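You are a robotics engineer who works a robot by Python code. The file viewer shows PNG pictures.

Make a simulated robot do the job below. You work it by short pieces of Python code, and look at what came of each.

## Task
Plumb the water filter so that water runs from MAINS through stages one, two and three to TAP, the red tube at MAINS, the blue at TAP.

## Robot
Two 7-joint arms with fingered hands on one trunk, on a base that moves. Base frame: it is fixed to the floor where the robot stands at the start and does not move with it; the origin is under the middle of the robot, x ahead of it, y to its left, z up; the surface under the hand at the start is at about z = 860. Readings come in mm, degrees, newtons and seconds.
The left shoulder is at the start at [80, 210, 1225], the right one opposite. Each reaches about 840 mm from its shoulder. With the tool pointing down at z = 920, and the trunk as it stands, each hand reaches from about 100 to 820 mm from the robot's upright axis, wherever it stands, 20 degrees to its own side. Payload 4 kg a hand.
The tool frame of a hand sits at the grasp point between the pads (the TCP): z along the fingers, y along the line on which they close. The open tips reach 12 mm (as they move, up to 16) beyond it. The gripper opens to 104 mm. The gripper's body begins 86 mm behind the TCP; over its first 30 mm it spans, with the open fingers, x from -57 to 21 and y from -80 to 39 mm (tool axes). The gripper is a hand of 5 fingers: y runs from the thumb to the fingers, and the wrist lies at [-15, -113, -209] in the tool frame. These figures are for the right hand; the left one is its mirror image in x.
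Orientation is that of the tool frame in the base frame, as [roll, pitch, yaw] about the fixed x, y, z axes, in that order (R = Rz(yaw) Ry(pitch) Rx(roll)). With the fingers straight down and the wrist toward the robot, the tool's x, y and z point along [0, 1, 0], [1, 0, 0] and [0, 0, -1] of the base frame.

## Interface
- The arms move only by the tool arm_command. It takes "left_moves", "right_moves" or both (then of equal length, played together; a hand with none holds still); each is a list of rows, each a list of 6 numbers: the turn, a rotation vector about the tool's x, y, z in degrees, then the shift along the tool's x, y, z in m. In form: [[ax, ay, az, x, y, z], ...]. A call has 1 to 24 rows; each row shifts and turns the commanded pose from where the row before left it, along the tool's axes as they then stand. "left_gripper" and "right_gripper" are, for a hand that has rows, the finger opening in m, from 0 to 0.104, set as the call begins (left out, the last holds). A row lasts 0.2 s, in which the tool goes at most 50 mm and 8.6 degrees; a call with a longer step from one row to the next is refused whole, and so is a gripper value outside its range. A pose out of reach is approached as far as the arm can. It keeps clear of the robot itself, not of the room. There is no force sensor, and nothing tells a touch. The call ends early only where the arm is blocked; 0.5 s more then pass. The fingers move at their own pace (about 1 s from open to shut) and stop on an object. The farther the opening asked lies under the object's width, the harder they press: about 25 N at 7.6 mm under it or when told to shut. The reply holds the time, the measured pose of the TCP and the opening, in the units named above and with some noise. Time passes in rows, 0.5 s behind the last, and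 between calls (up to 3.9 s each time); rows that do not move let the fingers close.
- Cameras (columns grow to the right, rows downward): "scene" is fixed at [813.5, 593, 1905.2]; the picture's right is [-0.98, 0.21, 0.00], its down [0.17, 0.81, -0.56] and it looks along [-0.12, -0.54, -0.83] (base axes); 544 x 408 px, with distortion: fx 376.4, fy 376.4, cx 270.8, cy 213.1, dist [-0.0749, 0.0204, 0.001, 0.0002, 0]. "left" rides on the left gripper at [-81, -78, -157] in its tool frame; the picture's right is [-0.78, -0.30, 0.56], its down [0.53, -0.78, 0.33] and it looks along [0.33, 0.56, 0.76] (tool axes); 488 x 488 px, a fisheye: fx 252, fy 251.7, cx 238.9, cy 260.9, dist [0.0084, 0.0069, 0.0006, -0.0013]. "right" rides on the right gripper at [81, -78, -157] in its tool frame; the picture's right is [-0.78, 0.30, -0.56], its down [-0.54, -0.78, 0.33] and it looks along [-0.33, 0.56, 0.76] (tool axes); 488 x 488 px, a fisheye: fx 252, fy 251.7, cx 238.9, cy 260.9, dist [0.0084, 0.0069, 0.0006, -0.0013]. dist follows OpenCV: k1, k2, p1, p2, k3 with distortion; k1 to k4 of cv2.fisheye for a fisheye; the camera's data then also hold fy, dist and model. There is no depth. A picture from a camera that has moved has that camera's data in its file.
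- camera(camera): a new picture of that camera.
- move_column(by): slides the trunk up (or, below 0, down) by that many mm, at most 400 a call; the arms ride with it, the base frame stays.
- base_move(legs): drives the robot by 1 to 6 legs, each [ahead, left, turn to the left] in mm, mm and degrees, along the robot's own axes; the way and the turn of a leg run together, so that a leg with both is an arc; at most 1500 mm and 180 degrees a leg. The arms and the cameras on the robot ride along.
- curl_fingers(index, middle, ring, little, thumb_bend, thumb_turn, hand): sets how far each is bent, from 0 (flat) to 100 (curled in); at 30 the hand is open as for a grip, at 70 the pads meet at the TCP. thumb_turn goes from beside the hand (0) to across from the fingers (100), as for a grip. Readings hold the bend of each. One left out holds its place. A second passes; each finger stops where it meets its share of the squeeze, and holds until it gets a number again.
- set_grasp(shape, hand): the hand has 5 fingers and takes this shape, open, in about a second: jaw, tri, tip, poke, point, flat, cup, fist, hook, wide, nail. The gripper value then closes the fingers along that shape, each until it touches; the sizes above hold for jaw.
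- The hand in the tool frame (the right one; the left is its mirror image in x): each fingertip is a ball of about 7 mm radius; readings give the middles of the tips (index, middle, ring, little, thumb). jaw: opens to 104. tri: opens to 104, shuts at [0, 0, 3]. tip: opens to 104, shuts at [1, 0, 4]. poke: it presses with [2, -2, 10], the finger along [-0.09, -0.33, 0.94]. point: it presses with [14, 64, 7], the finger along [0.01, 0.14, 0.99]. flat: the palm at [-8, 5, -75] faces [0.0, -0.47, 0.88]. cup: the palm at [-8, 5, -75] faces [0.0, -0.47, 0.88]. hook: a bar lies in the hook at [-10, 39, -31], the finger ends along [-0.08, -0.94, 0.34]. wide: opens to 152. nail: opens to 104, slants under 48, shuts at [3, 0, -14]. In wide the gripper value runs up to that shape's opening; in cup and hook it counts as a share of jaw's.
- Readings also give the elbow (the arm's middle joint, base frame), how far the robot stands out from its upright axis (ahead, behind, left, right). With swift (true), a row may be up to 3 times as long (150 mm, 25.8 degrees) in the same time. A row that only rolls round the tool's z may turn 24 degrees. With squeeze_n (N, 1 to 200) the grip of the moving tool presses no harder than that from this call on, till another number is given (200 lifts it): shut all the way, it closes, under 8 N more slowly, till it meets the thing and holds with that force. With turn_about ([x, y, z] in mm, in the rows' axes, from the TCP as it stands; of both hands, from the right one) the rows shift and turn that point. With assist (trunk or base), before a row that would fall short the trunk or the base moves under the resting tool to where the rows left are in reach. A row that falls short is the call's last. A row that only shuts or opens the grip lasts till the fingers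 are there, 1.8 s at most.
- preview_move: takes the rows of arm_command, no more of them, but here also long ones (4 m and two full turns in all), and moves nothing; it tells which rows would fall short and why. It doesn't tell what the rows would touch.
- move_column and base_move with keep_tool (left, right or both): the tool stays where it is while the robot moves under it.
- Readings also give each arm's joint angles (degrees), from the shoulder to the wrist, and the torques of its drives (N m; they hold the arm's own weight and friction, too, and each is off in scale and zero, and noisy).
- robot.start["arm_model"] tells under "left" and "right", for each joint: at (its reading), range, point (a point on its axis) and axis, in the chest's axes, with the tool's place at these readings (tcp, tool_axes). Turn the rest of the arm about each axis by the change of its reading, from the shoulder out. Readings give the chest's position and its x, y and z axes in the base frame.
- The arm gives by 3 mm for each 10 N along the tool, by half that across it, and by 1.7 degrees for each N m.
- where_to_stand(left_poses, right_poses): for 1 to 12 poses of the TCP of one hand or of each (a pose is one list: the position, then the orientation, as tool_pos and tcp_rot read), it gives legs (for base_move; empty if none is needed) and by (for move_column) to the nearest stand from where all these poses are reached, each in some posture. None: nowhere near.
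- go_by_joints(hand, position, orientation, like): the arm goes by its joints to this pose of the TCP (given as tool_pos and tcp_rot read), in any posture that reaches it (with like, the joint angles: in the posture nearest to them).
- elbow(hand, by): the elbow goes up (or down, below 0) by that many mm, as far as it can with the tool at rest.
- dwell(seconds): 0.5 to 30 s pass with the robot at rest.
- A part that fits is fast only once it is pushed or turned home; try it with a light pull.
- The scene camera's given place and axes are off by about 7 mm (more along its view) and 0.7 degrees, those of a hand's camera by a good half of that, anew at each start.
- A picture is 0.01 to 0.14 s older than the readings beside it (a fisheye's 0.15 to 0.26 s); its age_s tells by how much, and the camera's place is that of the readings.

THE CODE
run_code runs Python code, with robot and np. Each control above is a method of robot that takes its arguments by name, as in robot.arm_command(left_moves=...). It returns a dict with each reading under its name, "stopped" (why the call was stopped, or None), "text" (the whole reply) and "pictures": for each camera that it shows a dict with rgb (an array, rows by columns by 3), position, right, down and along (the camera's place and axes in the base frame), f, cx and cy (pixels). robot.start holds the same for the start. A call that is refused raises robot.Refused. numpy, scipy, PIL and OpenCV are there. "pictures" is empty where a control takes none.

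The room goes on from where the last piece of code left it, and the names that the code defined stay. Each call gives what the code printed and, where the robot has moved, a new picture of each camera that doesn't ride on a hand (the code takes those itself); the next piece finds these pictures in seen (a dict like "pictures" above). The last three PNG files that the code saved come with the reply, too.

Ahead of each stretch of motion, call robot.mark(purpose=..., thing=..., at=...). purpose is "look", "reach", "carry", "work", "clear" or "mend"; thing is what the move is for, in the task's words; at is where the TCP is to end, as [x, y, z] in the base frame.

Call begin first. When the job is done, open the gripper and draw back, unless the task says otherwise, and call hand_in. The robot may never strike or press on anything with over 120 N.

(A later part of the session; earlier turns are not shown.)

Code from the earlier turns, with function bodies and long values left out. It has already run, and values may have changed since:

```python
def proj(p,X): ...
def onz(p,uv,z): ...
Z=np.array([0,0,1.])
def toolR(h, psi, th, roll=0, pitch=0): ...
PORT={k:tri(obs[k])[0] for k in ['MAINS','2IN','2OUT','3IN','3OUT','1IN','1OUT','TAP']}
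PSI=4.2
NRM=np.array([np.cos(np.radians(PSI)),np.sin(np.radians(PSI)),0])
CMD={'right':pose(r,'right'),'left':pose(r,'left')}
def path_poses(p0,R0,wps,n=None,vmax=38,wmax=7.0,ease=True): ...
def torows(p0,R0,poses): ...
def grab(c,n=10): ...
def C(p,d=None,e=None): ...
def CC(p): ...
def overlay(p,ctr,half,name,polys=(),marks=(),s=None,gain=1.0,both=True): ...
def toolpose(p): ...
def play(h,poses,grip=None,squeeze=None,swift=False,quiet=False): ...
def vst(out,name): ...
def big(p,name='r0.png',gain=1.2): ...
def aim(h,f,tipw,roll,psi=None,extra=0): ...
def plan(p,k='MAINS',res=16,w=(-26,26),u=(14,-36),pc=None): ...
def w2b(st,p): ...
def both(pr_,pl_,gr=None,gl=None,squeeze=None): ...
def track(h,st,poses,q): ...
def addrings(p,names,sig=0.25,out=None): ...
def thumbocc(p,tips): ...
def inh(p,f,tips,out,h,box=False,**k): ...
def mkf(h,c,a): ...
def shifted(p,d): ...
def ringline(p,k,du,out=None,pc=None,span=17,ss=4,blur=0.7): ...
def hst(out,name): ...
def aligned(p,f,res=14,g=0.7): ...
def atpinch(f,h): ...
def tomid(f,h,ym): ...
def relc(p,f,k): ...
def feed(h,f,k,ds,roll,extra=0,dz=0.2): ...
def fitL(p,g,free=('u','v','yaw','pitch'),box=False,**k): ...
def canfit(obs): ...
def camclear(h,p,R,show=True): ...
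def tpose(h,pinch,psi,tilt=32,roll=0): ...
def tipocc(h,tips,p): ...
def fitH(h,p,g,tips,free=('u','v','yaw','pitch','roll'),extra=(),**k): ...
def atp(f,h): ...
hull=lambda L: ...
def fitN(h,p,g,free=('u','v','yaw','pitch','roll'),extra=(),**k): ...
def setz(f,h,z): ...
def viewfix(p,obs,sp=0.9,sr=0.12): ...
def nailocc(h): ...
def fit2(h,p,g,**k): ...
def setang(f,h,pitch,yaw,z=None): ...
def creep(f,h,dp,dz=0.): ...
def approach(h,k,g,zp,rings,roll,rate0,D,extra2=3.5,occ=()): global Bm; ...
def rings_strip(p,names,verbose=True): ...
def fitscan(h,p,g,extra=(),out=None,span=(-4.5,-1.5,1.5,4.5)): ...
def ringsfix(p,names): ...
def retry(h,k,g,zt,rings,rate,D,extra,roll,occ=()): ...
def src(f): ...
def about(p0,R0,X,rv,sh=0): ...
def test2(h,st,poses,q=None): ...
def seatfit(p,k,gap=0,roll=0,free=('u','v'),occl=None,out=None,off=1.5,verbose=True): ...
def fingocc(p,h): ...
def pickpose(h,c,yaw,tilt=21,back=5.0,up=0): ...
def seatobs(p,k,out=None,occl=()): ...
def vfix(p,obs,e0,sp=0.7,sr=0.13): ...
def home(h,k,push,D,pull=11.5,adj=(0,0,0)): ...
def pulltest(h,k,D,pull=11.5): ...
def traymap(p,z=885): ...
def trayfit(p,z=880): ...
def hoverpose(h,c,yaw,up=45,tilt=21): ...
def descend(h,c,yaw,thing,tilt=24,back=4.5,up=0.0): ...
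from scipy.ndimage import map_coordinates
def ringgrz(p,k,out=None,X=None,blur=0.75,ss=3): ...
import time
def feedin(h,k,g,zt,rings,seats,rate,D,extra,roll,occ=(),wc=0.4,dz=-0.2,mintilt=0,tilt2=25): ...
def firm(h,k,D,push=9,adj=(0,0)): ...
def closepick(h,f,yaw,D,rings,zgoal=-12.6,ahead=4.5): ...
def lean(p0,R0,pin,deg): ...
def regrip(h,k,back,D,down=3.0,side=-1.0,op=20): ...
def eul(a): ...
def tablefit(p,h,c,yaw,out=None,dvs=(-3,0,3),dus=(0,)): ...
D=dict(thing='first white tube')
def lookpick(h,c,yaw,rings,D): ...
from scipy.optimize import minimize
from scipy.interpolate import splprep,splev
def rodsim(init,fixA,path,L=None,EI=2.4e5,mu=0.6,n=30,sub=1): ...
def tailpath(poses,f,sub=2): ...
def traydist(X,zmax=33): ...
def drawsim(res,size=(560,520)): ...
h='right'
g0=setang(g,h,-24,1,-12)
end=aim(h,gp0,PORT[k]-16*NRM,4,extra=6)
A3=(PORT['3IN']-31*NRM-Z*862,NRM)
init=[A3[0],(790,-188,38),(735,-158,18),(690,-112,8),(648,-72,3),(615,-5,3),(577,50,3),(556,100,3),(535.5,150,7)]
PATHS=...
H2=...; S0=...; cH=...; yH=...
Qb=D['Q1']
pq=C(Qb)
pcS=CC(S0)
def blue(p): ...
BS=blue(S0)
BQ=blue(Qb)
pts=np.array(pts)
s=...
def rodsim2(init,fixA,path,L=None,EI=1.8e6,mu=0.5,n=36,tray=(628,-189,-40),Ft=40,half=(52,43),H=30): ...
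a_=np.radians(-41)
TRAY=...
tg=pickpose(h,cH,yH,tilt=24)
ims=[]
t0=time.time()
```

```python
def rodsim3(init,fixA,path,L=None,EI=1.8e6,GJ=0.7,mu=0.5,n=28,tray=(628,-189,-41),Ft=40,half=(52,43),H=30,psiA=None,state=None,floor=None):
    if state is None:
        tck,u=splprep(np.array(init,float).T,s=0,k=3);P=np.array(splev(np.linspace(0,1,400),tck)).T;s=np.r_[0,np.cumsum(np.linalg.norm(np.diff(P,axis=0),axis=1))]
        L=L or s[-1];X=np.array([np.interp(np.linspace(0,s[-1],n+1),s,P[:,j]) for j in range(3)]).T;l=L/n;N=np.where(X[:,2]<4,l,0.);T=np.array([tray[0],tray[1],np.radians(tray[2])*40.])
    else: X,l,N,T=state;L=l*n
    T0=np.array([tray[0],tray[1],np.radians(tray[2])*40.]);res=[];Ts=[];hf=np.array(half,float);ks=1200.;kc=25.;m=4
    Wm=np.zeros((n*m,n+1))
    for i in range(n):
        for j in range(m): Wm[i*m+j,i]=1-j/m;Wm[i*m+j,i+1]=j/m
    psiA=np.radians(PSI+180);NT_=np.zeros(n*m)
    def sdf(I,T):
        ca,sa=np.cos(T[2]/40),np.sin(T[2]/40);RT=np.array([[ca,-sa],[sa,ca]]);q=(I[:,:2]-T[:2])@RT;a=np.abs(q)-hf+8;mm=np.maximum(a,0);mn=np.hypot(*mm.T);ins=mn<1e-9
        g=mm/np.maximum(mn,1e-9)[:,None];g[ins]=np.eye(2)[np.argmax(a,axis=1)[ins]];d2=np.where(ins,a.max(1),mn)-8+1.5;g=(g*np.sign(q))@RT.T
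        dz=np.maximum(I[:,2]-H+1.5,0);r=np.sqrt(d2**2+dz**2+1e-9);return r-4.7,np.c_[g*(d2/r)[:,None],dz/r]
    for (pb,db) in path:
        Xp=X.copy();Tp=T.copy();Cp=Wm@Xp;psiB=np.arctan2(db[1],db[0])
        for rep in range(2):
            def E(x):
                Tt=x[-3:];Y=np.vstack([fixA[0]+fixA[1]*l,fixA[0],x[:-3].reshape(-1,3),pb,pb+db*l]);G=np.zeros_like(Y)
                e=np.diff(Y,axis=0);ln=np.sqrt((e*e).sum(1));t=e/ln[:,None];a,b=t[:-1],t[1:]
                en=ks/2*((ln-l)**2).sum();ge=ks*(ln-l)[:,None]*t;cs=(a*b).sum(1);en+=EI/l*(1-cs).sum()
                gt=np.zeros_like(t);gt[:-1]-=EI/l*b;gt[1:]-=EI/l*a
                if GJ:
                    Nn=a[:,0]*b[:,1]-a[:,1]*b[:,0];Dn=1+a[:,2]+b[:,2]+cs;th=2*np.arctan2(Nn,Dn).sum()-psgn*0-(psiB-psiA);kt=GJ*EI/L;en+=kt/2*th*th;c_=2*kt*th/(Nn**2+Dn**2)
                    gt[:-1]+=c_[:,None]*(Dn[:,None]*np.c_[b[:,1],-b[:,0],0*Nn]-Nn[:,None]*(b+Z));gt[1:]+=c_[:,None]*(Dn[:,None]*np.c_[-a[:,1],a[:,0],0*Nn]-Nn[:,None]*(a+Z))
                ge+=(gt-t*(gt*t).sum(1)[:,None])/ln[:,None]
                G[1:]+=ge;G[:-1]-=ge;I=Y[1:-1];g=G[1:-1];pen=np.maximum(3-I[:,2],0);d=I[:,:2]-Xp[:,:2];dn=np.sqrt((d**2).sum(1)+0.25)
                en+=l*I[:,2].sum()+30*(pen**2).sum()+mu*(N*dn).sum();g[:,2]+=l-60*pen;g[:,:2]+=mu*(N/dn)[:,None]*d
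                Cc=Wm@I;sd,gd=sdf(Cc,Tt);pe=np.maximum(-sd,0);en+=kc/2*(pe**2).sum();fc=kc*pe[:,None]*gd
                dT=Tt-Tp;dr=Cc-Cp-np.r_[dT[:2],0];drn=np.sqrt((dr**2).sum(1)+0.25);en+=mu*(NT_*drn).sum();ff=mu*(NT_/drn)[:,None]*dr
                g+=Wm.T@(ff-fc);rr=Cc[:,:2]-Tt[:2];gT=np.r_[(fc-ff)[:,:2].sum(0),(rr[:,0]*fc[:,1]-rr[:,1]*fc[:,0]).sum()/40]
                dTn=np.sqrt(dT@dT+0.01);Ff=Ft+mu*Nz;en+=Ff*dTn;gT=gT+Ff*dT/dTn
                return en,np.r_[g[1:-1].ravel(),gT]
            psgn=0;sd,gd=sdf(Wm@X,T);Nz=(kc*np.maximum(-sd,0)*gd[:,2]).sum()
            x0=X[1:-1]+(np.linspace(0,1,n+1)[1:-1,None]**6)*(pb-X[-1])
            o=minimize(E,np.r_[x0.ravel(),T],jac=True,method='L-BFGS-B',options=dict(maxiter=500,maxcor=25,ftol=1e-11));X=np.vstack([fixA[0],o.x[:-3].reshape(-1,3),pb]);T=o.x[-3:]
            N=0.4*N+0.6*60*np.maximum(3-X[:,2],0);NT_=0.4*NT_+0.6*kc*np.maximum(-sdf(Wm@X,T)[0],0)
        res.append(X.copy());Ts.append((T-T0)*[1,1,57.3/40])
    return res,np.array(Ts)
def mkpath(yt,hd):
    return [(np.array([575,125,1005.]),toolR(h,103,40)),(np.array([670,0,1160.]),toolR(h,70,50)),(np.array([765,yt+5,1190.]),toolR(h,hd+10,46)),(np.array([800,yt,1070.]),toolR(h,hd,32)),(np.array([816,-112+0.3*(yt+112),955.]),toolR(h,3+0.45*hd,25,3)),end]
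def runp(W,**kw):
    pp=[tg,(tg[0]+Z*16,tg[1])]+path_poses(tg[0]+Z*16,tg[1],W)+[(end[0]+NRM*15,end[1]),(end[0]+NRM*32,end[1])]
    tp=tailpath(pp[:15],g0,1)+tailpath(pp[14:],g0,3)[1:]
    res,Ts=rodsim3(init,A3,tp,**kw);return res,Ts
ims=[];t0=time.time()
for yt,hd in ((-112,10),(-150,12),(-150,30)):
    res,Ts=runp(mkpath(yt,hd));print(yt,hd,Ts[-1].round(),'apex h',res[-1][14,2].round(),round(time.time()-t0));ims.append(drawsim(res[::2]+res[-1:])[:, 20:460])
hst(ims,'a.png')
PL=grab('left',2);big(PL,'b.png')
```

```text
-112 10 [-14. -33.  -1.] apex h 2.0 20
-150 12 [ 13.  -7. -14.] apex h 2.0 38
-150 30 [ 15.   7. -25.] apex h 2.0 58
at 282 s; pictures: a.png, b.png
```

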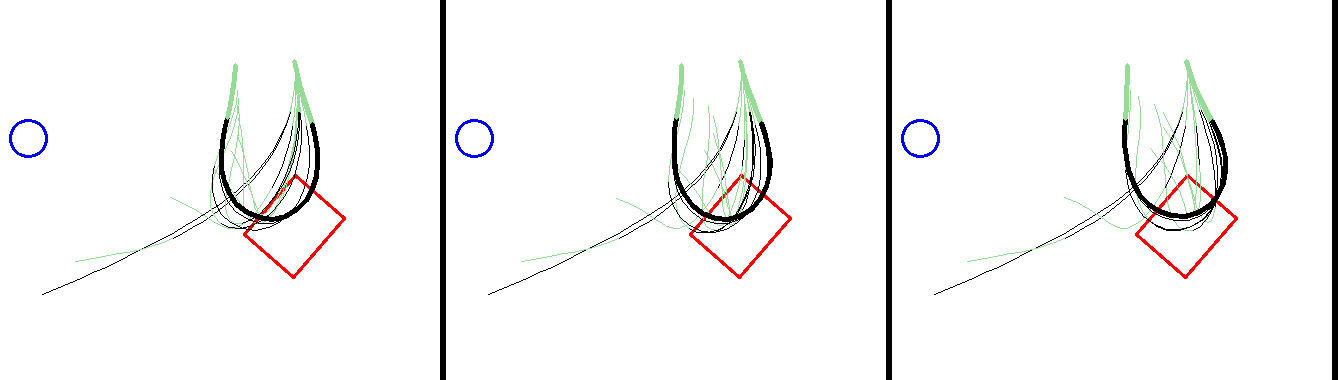

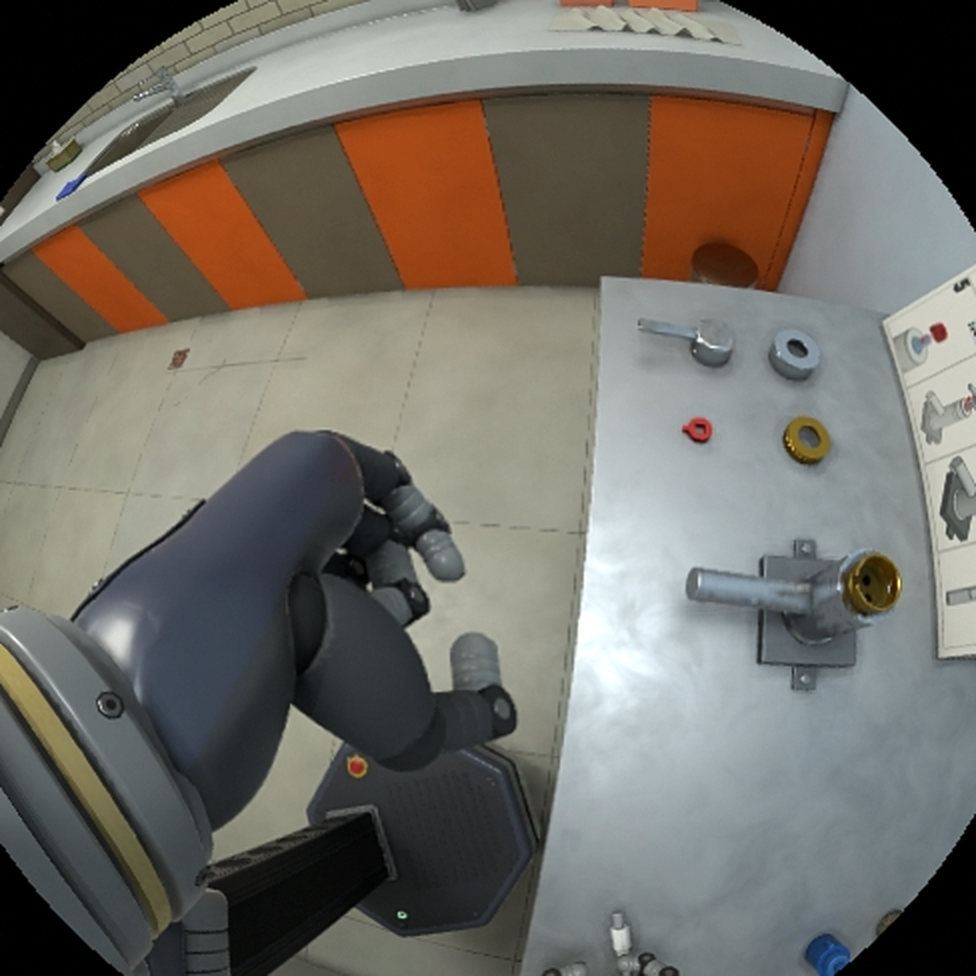

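```python
s_=src(rodsim3)
s_=s_.replace("d2=np.where(ins,a.max(1),mn)-8+1.5;","d2=np.where(ins,a.max(1),mn)-8;")
s_=s_.replace("dz=np.maximum(I[:,2]-H+1.5,0);r=np.sqrt(d2**2+dz**2+1e-9);return r-4.7,np.c_[g*(d2/r)[:,None],dz/r]",
 "dp=np.clip(d2,-30,0);dz=I[:,2]-H-0.2*dp;sl_=np.where((d2<0)&(d2>-30),-0.2,0);a1=np.maximum(d2,0);a2=np.maximum(dz,0);r=np.hypot(a1,a2);inn=r<1e-9;r_=np.maximum(r,1e-9);w1=np.where(inn,d2>dz,a1/r_);w2=np.where(inn,d2<=dz,a2/r_);return np.where(inn,np.maximum(d2,dz),r)-3.2,np.c_[g*(w1+w2*sl_)[:,None],w2]")
exec(s_)
ims=[];t0=time.time()
for yt,hd in ((-130,10),(-150,12),(-175,10),(-150,30)):
    res,Ts=runp(mkpath(yt,hd));print(yt,hd,Ts[-1].round(),'apex h',res[-1][14,2].round(),round(time.time()-t0));ims.append(drawsim(res[::2]+res[-1:])[:, 100:440])
hst(ims,'a.png')
```

```text
-130 10 [-2. -6. -5.] apex h 30.0 22
-150 12 [ 1. -2. -0.] apex h 30.0 44
-175 10 [ 0. -1.  0.] apex h 30.0 63
-150 30 [ 0. -1.  0.] apex h 30.0 80
at 282 s; pictures: a.png
```

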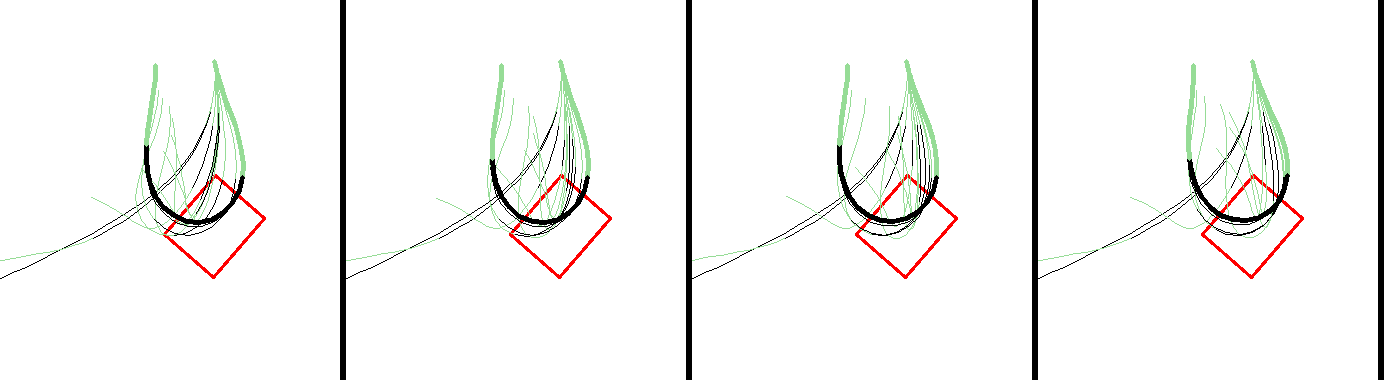

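```python
for kw in (dict(EI=1e6),dict(EI=3e6,mu=0.3)):
    res,Ts=runp(mkpath(-162,16),**kw);print(kw,Ts[-1].round(),res[-1][14,2].round())
t,R=toolpose(H2);CMD[h]=(0.5*t+0.5*CMD[h][0],CMD[h][1]);D=dict(thing='second white tube')
cW=cH+0.5*(CMD[h][0]-t)*2*np.array([1,1,0]);yW=yH
descend(h,cW,yW,'second white tube: its left plug',tilt=25)
f,y2=lookpick(h,cW,yW,('2OUT',),D)
if abs(atpinch(f,h)[1])<4 and abs(f[2]['yaw'])<6:
    g,zt=closepick(h,f,y2,D,('2OUT',))
    vst([D['o1'][0],D['o2'][0]],'b.png')
```

```text
{'EI': 1000000.0} [ 0. -2. -0.] 31.0
{'EI': 3000000.0, 'mu': 0.3} [ 0.  0. -0.] 30.0
t 283.9 pos [533.9 165.  857.6] err [ 2.2  0.4 -0.4] roterr [-0.22, 0.01, 0.1] open 22.9
 tips [2.9, 18.3, -14.5] [2.9, -19.6, -15.0] q [10.3, -12.5, -29.3, 88.1, -4.6, -33.7, 35.2] tq [-0.43, 1.72, -0.87, 6.27, -0.09, 0.9, -0.09]
 ring 2OUT px [-2.0, -2.0] mm (in,left,up) [2.51, 4.14, -1.08] view [0.79, -0.55, -0.26]
 view e [-0.26, -0.71, 0.29, -0.08, -0.04, -0.45] res 0.4
tool-cmd [ 1.3 -0.9  0.2]
 table fit [531.1 163.5 869.2] yaw 111.6 cost 27.5
plug [531.1 163.5 869.2] 111.63814960664621 in tool [ 5.1 -1.9 -9.7] pinch [  2.6  -1.9 -10.9] yaw 0.4 pitch -24.8
down 1.6 back 1.0 side -1.2
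t 285.5 pos [531.4 164.5 856.6] err [0.4 1.3 0.2] roterr [-0.22, 0.01, -0.15] open 10.7
 tips [3.2, 11.7, -13.4] [3.0, -13.5, -15.3] q [10.3, -12.8, -29.1, 88.0, -4.4, -33.4, 34.8] tq [-0.26, 2.19, -0.97, 6.36, -0.02, 0.79, -0.18]
force [-0.4 -0.9  0.6]
 ring 2OUT px [-2.0, -2.0] mm (in,left,up) [2.5, 4.15, -1.06] view [0.8, -0.55, -0.26]
 view e [-0.25, -0.71, 0.28, -0.07, -0.04, -0.45] res 0.4
tool-cmd [-0.1 -0.7  0.9]
 fit {'u': (-0.06, 0.04), 'v': (0.06, 0.05), 'yaw': (3.77, 0.25), 'roll': (0.95, 0.61)} rms 6.38 it 5 c [  6.3  -1.6 -10.9]
 fit {'u': (0.01, 0.03), 'v': (0.14, 0.06), 'yaw': (3.59, 0.19), 'roll': (9.16, 0.55)} rms 4.57 it 5 c [  6.4  -1.2 -11. ]
 fit {'u': (0.01, 0.03), 'v': (0.14, 0.06), 'yaw': (3.13, 0.19), 'roll': (9.1, 0.55)} rms 4.70 it 5 c [  6.6  -1.5 -11.5]
 fit {'u': (-0.01, 0.03), 'v': (-0.05, 0.06), 'yaw': (3.16, 0.19), 'roll': (9.14, 0.57)} rms 4.68 it 5 c [  6.6  -1.5 -11.5]
 fit {'u': (0.05, 0.03), 'v': (-0.57, 0.06), 'yaw': (4.36, 0.21), 'roll': (51.16, 0.65)} rms 4.37 it 5 c [  6.3  -0.5 -10.6]
zt -11.9 c [  6.2  -0.3 -10.3] pinch [  2.6  -0.1 -11.9] yaw 4.4
at 286 s; pictures: scene, b.png
```

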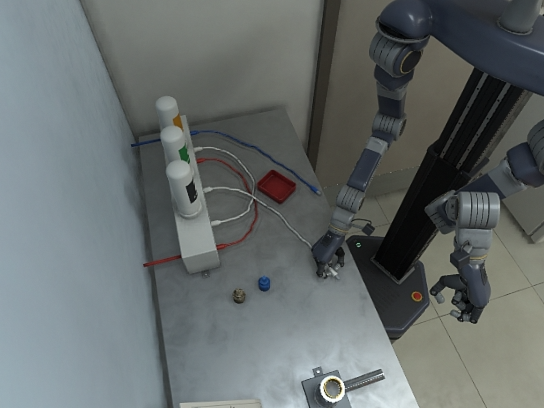

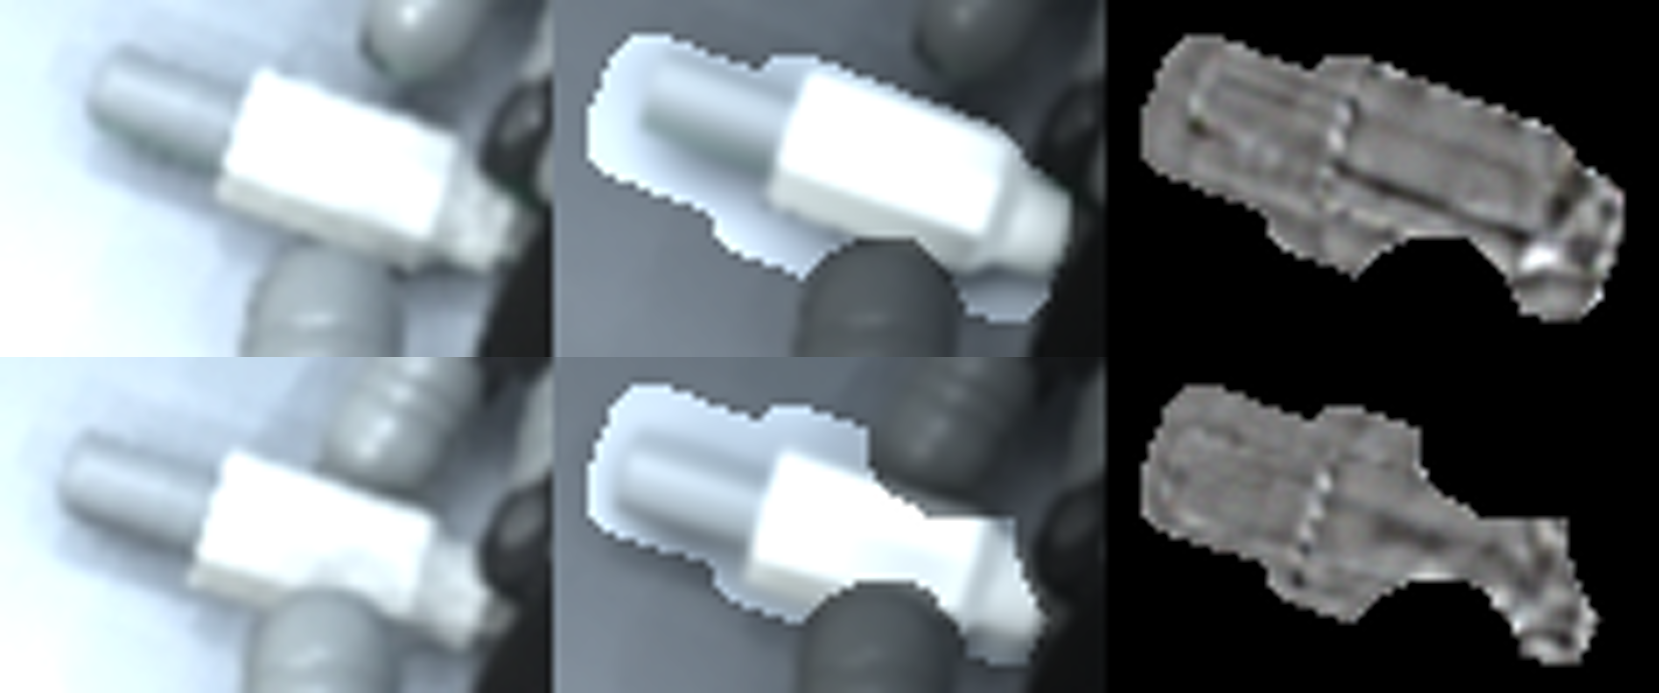

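```python
k='2OUT';CMD[h]=(CMD[h][0]+0.5*D['bias'],CMD[h][1]);p0,R0=CMD[h]
g=setang(g,h,-24.8,3.0,-12.3);g=(g[0]+[0,-0.6,0],g[1],dict(g[2],roll=8.));gp=creep(g,h,7,0.6)
end=aim(h,gp,PORT[k]-17*NRM,4,extra=6);print(end[0],'tilt',np.degrees(np.arcsin(end[1][:,2]@NRM)))
lift=[(p0+Z*7,R0),(p0+Z*16,R0)];W=mkpath(-162,14)
pa=path_poses(*lift[-1],W[:3]);pb=path_poses(*W[2],W[3:]);print(len(pa),len(pb))
pv=robot.preview_move(right_moves=torows(p0,R0,lift+pa[1::2]+[W[2]]+pb[1::2]+[end,(end[0]+35*NRM,end[1])]));print(pv['text'][:300])
for p,R in pb[-6:]: camclear(h,p,R)
camclear(h,end[0]+20*NRM,end[1])
if 'every row' in pv['text']:
    robot.mark(purpose='carry',thing='second white tube: its left plug to 2 OUT, laying the loop over the tray',at=end[0].round().tolist())
    r=play(h,lift+pa);S1=grab('scene',3);PR=grab(h,1)
    res,Ts=rodsim3(init,A3,tailpath([tg]+lift+pa,g0,1));X=res[-1]+Z*862
    overlay(S1,(250,170),75,'a.png',marks=proj(CC(S1),X),s=5,gain=1.3);big(PR,'b.png')
```

```text
[ 828.1 -112.3  895.8] tilt 23.79920034004564
19 11
every row is in reach
right fingertips at the last pose, as now bent (base frame): [[862.0, -123.0, 908.0], [834.0, -110.0, 944.0], [815.0, -107.0, 944.0], [803.0, -107.0, 944.0], [859.0, -97.0, 913.0]]
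camera (in,left,up of 1IN) [-88. 250. 298.] clear 89.5
camera (in,left,up of 1IN) [-75. 260. 267.] clear 77.4
camera (in,left,up of 1IN) [-62. 270. 236.] clear 66.0
camera (in,left,up of 1IN) [-48. 276. 205.] clear 54.1
camera (in,left,up of 1IN) [-37. 279. 183.] clear 45.6
camera (in,left,up of 1IN) [-32. 281. 172.] clear 41.4
camera (in,left,up of 1IN) [-12. 281. 172.] clear 24.5
t 290.3 pos [ 764.5 -158.1 1190.2] err [-0.5 -1.1  0.2] roterr [-0.06, -0.03, 0.03] open 9.3
 tips [3.1, 10.9, -13.0] [4.4, -14.5, -14.6] q [25.2, 14.0, -5.9, 126.2, -25.8, -89.0, 81.0] tq [-0.54, 5.67, -0.62, 4.15, -0.54, 1.08, -0.13]
at 290 s; pictures: scene, a.png, b.png
```

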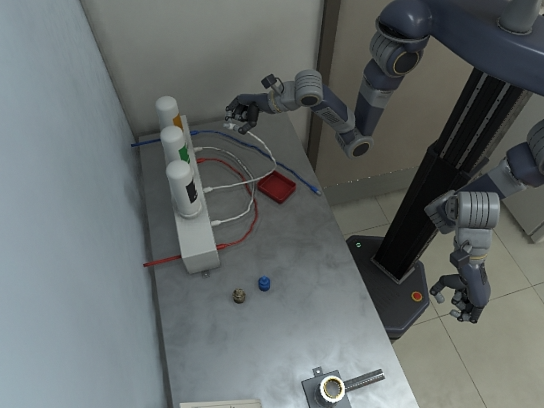

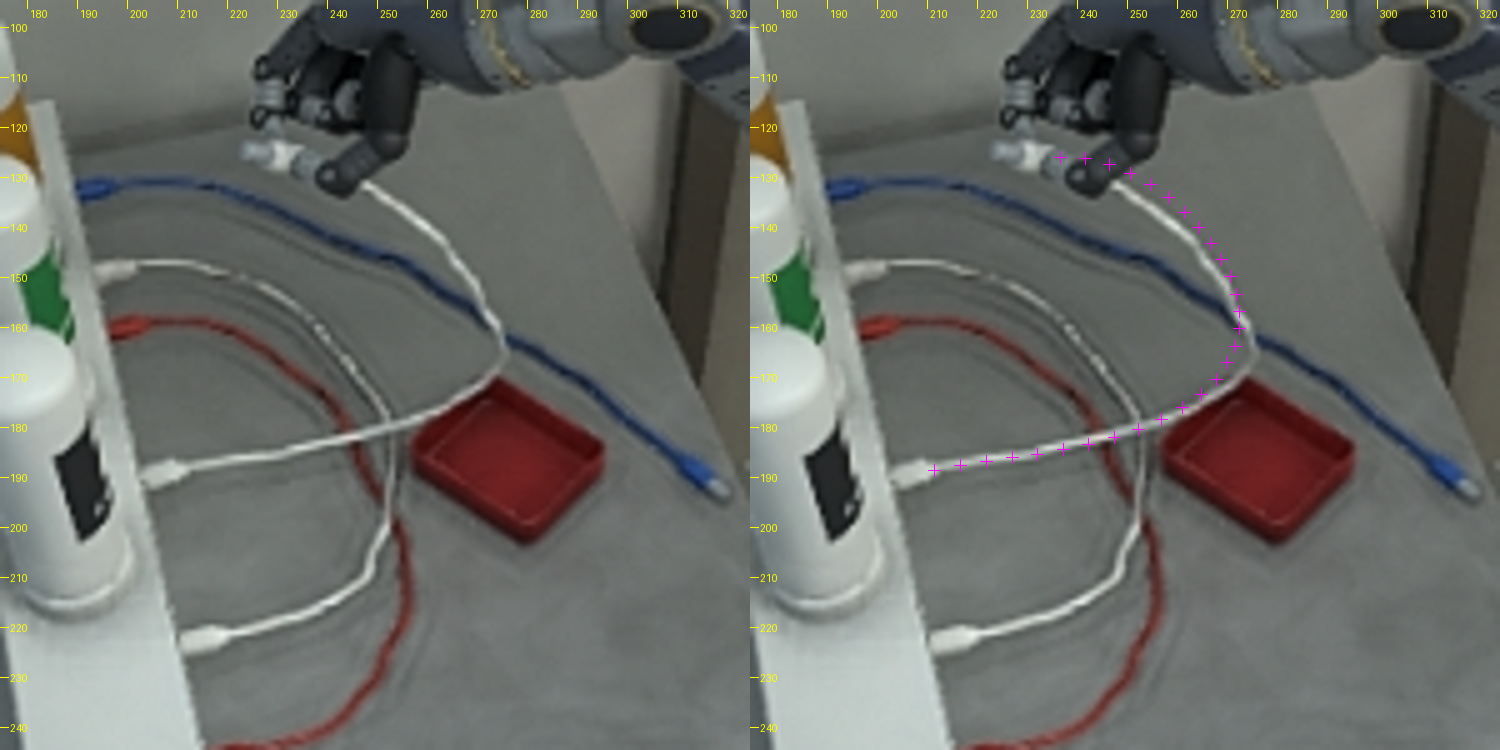

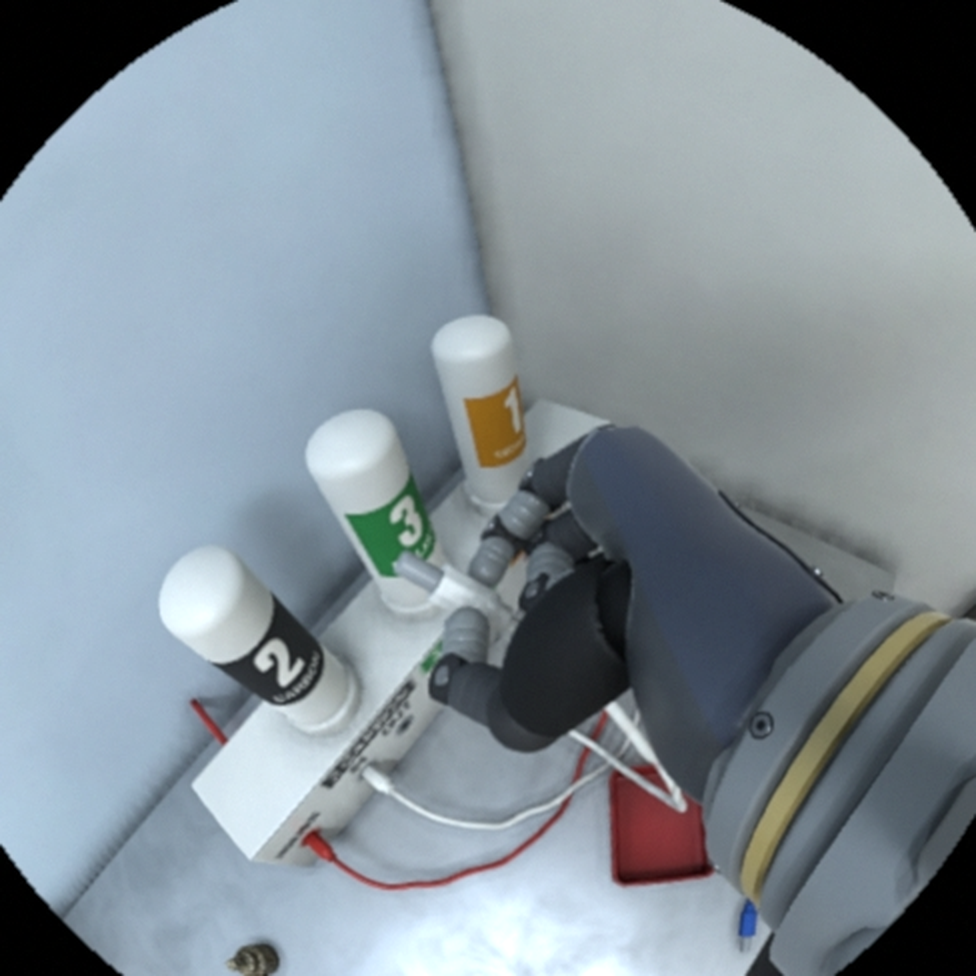

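```python
PR2=grab(h,3);out=[]
for P_ in (PR,PR2):
    best=None
    for pit in (-16,-8,0,8):
        o_=[];q_=fitN(h,P_,creep(g,h,pit+24.8,0.6),nit=6,out=o_,verbose=False,free=('u','v','yaw','roll'));print(pit,round(q_[2]['yaw'],1),round(q_[2]['roll']),round(q_[2]['cost'],1),atpinch(q_,h),q_[0])
        if best is None or q_[2]['cost']<best[0][2]['cost']: best=(q_,o_)
    out+=best[1]
vst(out,'a.png')
def moment(X,db,l,EI=1.8e6):
    t=(X[-1]-X[-2]);t/=np.linalg.norm(t);kb=np.cross(t,db)/l*EI;lat=np.cross(Z,db);lat/=np.linalg.norm(lat)
    return -kb@lat*-1,kb@np.cross(db,lat)
tp=tailpath([tg]+lift+pa+pb,g0,1);res,Ts=rodsim3(init,A3,tp);l=np.linalg.norm(res[0][1]-res[0][0])
print([tuple(int(v/100) for v in moment(X,d,l)) for X,(p,d) in zip(res,tp)])
```

```text
-16 -3.7 16 56.1 [  2.6  -1.6 -11.6] [  6.6  -1.3 -10.4]
-8 -1.1 19 51.4 [  2.6  -1.9 -11. ] [  7.7  -1.8 -10.3]
0 2.4 19 64.2 [  2.6  -1.5 -10.3] [  8.8  -1.8 -10.3]
8 5.5 14 144.0 [  2.6  -1.7 -11.1] [  6.9  -2.1 -11.7]
-16 -4.1 19 51.0 [  2.6  -2.  -11.4] [  6.5  -1.7 -10.3]
-8 -0.2 17 48.7 [  2.6  -1.5 -11.1] [  7.8  -1.5 -10.4]
0 2.2 19 60.7 [  2.6  -1.7 -10.3] [  8.8  -1.9 -10.3]
8 4.2 13 139.0 [  2.6  -1.8 -11.2] [  6.7  -2.1 -11.8]
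[(34, -2), (46, -2), (66, -1), (84, 3), (111, 10), (140, 17), (159, 21), (170, 23), (186, 14), (200, 11), (203, 18), (204, 25), (202, 31), (197, 38), (195, 42), (192, 44), (189, 45), (184, 45), (179, 43), (172, 41), (167, 38), (165, 37), (162, 40), (156, 46), (122, 57), (86, 73), (55, 94), (35, 130), (48, 164), (81, 183), (89, 167), (65, 140), (54, 122)]
at 290 s; pictures: a.png
```

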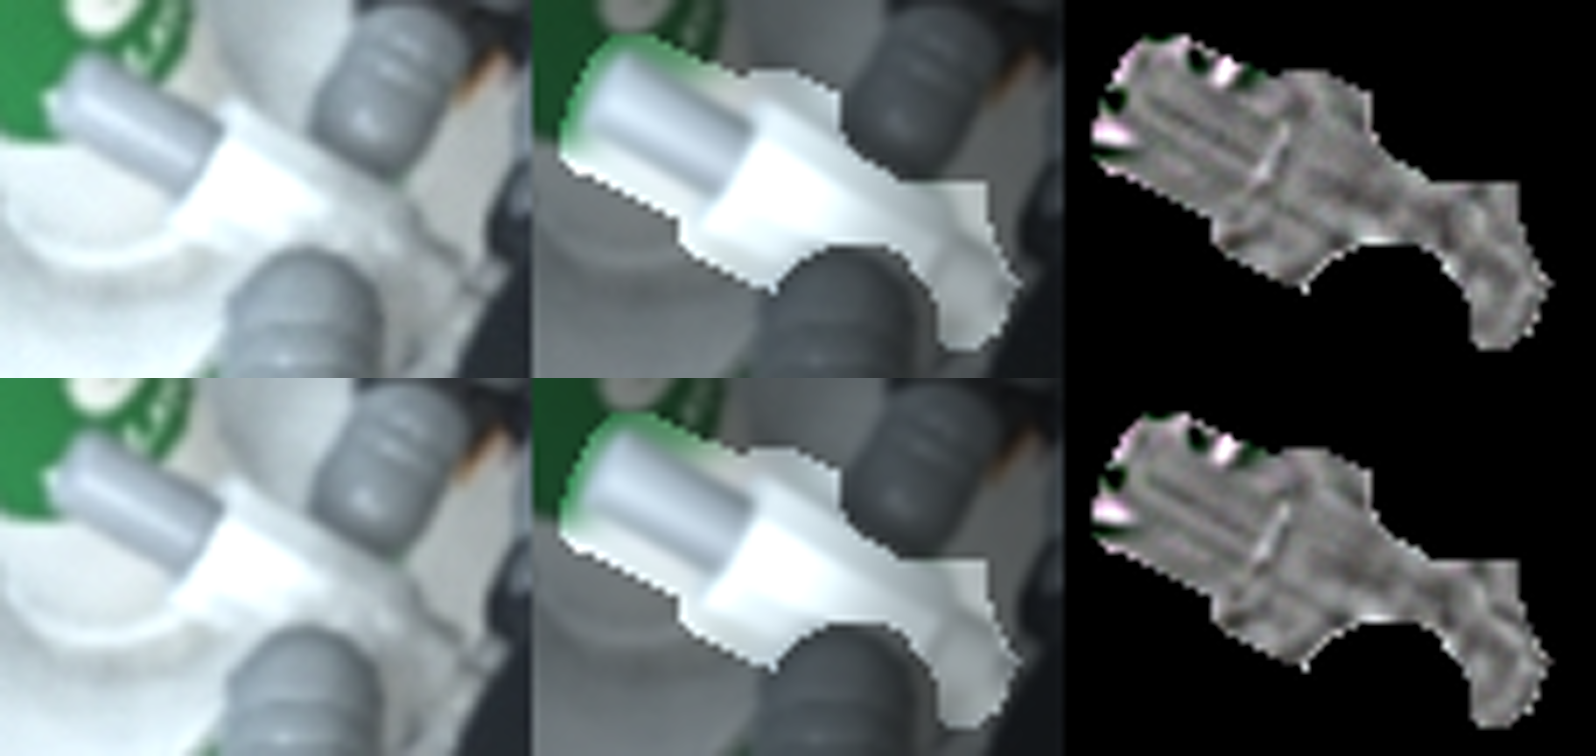

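```python
gq=fitN(h,PR2,creep(g,h,15.5,0.6),nit=6,verbose=False,free=('u','v','yaw','roll'));gq=setz(gq,h,-11.6);gp=creep(gq,h,1.5,0.1);print(gp[0],gp[2]['pitch'],gp[2]['yaw'])
end=aim(h,gp,PORT[k]-16*NRM+4*Z,3,extra=14);print(end[0],'tilt',np.degrees(np.arcsin(end[1][:,2]@NRM)))
for ro in (1,3):
    fe=aim(h,gp,PORT[k]+4.4*NRM,ro,extra=7);print('tilt',np.degrees(np.arcsin(fe[1][:,2]@NRM)));camclear(h,*fe)
W2_=[(np.array([800,-162,1070.]),toolR(h,14,33)),(np.array([816,-128,958.]),toolR(h,9,25,3)),end]
pb=path_poses(*CMD[h],W2_);print(len(pb))
r=play(h,pb+[pb[-1]])
if not r['stopped'] and r['right_opening']>7:
    ok=feedin(h,k,gp,-11.8,['2OUT','3OUT'],[],0.5,D,3,2,wc=0.35,mintilt=13);print(ok)
    vst(D['out'],'a.png');hst([plan(D[q],k,res=10,u=(14,-56)) for q in ('P2','P3','P4') if q in D],'b.png')
```

```text
[  7.8  -1.8 -10.8] -7.800000000000001 -0.8794987387857578
[ 828.4 -113.2  895.5] tilt 21.79996789985647
tilt 14.79998447060872
camera (in,left,up of 1IN) [ 10. 291. 163.] clear 19.6
tilt 14.79998447060872
camera (in,left,up of 1IN) [ 10. 285. 166.] clear 14.3
11
t 293.0 pos [ 828.2 -115.2  896.9] err [-0.2 -2.   1.4] roterr [-0.18, -0.2, 0.22] open 9.0
 tips [3.1, 10.9, -13.0] [4.4, -14.5, -14.6] q [15.6, 24.5, -10.0, 60.7, -35.9, -79.3, 121.0] tq [0.02, 9.54, -0.66, 6.25, -0.88, 0.11, -0.15]
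 scan [[-13.3, 8.3], [-10.3, 8.0], [-7.3, 8.4], [-4.3, 9.9]] pitch -10.5 yaw -3.5 at pinch [ 2.6 -1.7 -8.6]
 z: table -11.8 fingers -11.4 scan -8.6 -> -11.4 pinch [  2.6  -3.1 -11.4]
 second look: dyaw -0.31 dpitch 0.9 pinch [  2.6  -3.3 -11.3]
  ring 2OUT (in,left) [-0.8, 0.9] misfit 0.12 [-26.  -5. 123.] cam out 33
  ring 3OUT (in,left) [-0.8, -0.0] misfit 0.02 [-31. -18. 182.] cam out 33
 cmd-picture [ 0.5  0.6 -0.7]
 view e [0.72, -0.75, -0.37, -0.0, -0.04, 0.02] prior [0.17, 0.22, -0.26]
  tip rel port (in,left,up) [-15.22, -1.12, 3.32] yaw -3.0 pitch 12.2
camera (in,left,up of 1IN) [ 11. 289. 165.] clear 17.6
t 294.5 pos [ 844.3 -112.9  895.4] err [-0.2  1.  -1.5] roterr [-0.13, 0.11, -0.19] open 9.0
 tips [3.1, 10.9, -13.0] [2.9, -13.6, -15.6] q [15.5, 33.1, -9.2, 50.4, -32.6, -82.2, 113.2] tq [-0.05, 11.86, -0.54, 6.09, -0.91, 0.02, -0.1]
 fit {'u': (0.6, 0.08), 'v': (0.12, 0.07), 'yaw': (-7.85, 0.38)} rms 3.39 it 5 c [  8.6  -2.8 -10.1]
 slip -0.6 [-0.2  0.   1.2]
t 295.6 pos [ 850.4 -113.1  898.3] err [-1.5  0.3 -1.3] roterr [0.18, 0.23, 0.19] open 9.1
 tips [3.1, 10.9, -13.0] [2.9, -13.6, -15.6] q [16.1, 26.2, -10.6, 57.3, -37.7, -74.6, 121.9] tq [0.38, 11.55, -0.68, 6.92, -1.38, 0.82, 0.06]
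[ 4.5 -1.   0.1]
True
at 296 s; pictures: scene, a.png, b.png
```

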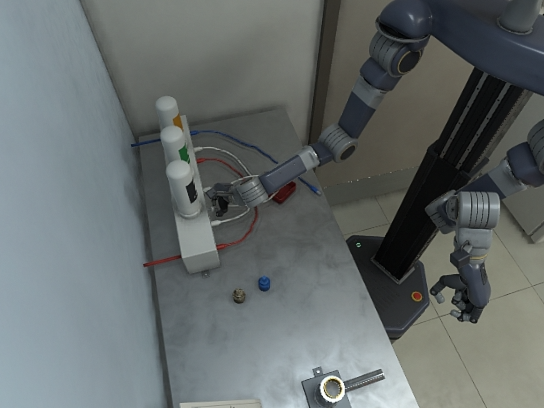

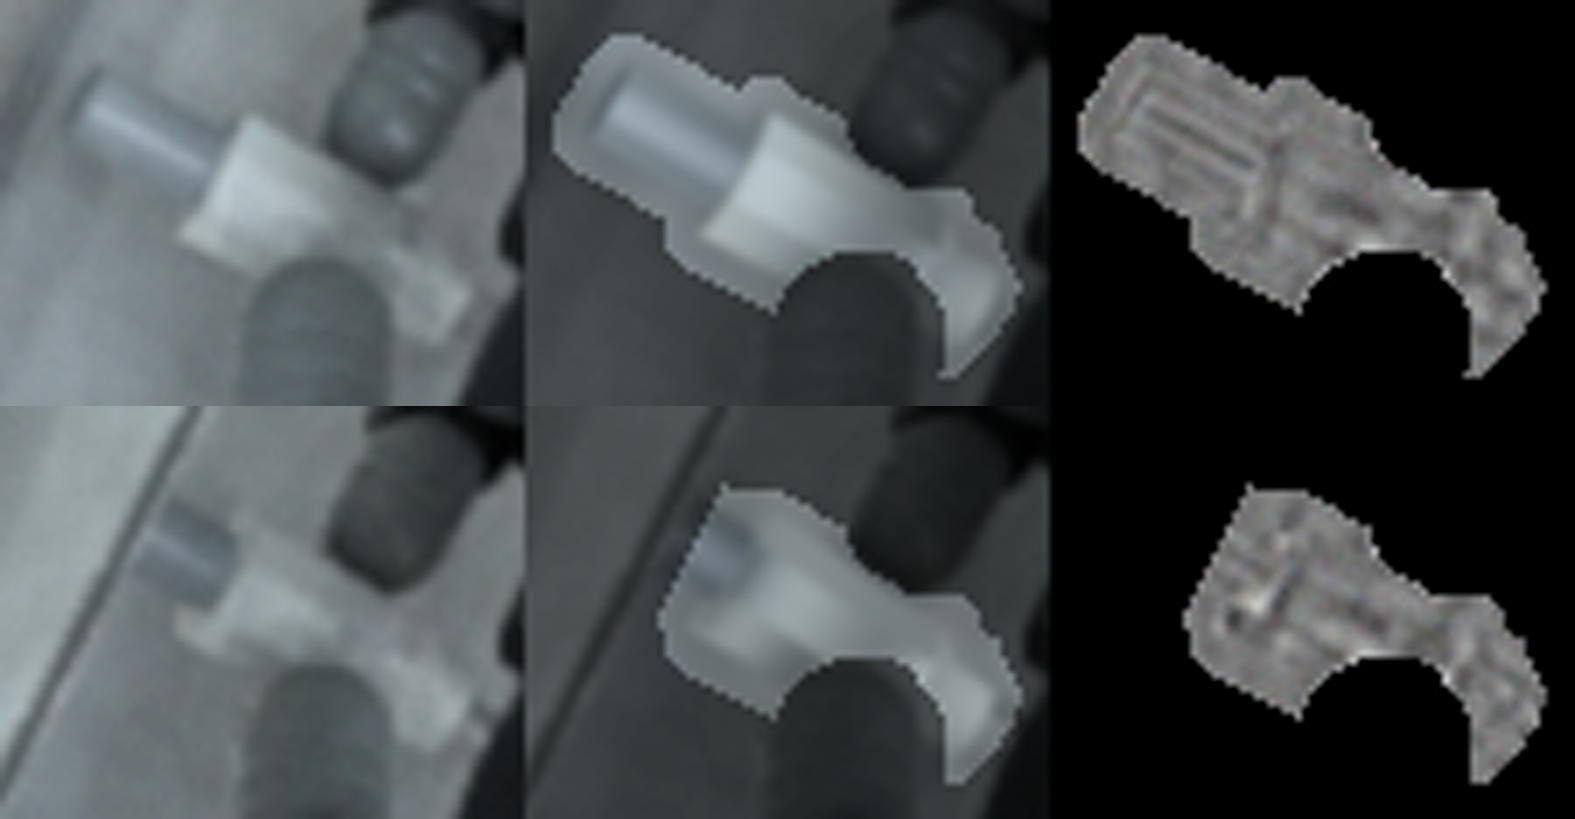

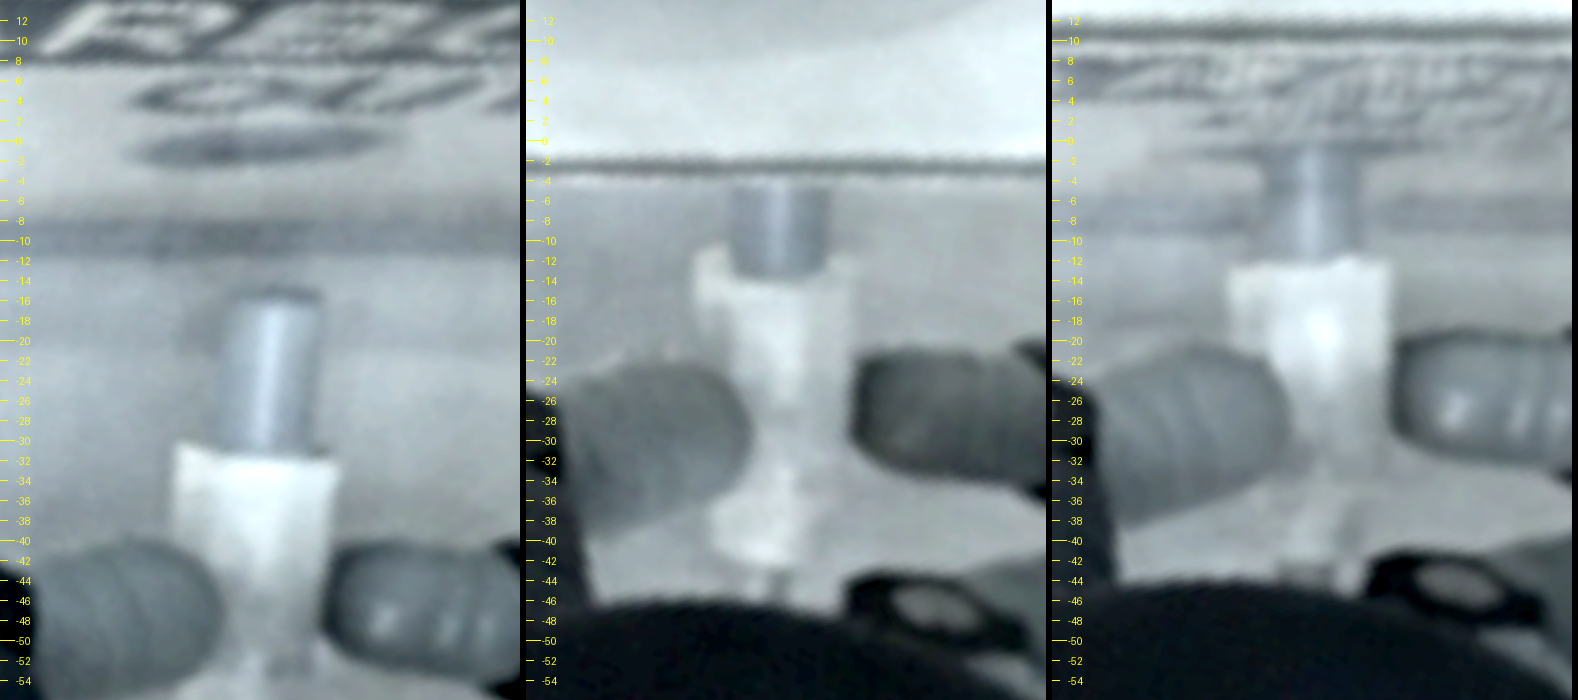

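```python
camclear(h,CMD[h][0]+7*NRM,CMD[h][1])
F=firm(h,k,D,8,(0,0))
ims=[plan(D['P7'],k,res=14,u=(14,-48))]
if 4<F[0]<13:
    regrip(h,k,17,D,down=2.0,side=-0.5,op=19);ims.append(plan(D['Q1'],k,res=14,u=(14,-48)))
hst(ims,'b.png');big(D['Q1'],'a.png',gain=1.0)
```

```text
camera (in,left,up of 1IN) [-14. 289. 171.] clear 32.1
t 297.4 pos [ 856.3 -112.9  899. ] err [-3.6 -0.1 -0.6] roterr [0.03, 0.0, -0.09] open 8.7
 tips [3.1, 10.9, -13.0] [1.3, -13.8, -14.7] q [15.9, 27.6, -10.6, 55.4, -38.0, -74.2, 122.7] tq [-0.77, 14.25, 0.03, 7.23, -1.33, 1.26, 0.0]
firm [5.9 0.3 0.7]
t 299.2 pos [ 842.9 -112.3  897.1] err [ 0.   1.3 -0.5] roterr [0.1, 0.12, 0.05] open 19.3
 tips [3.0, 17.2, -12.9] [1.6, -18.0, -15.1] q [15.9, 24.8, -10.6, 59.0, -38.2, -75.1, 122.4] tq [-0.58, 10.54, -0.43, 5.49, -0.92, 0.04, -0.13]
at 299 s; pictures: scene, b.png, a.png
```

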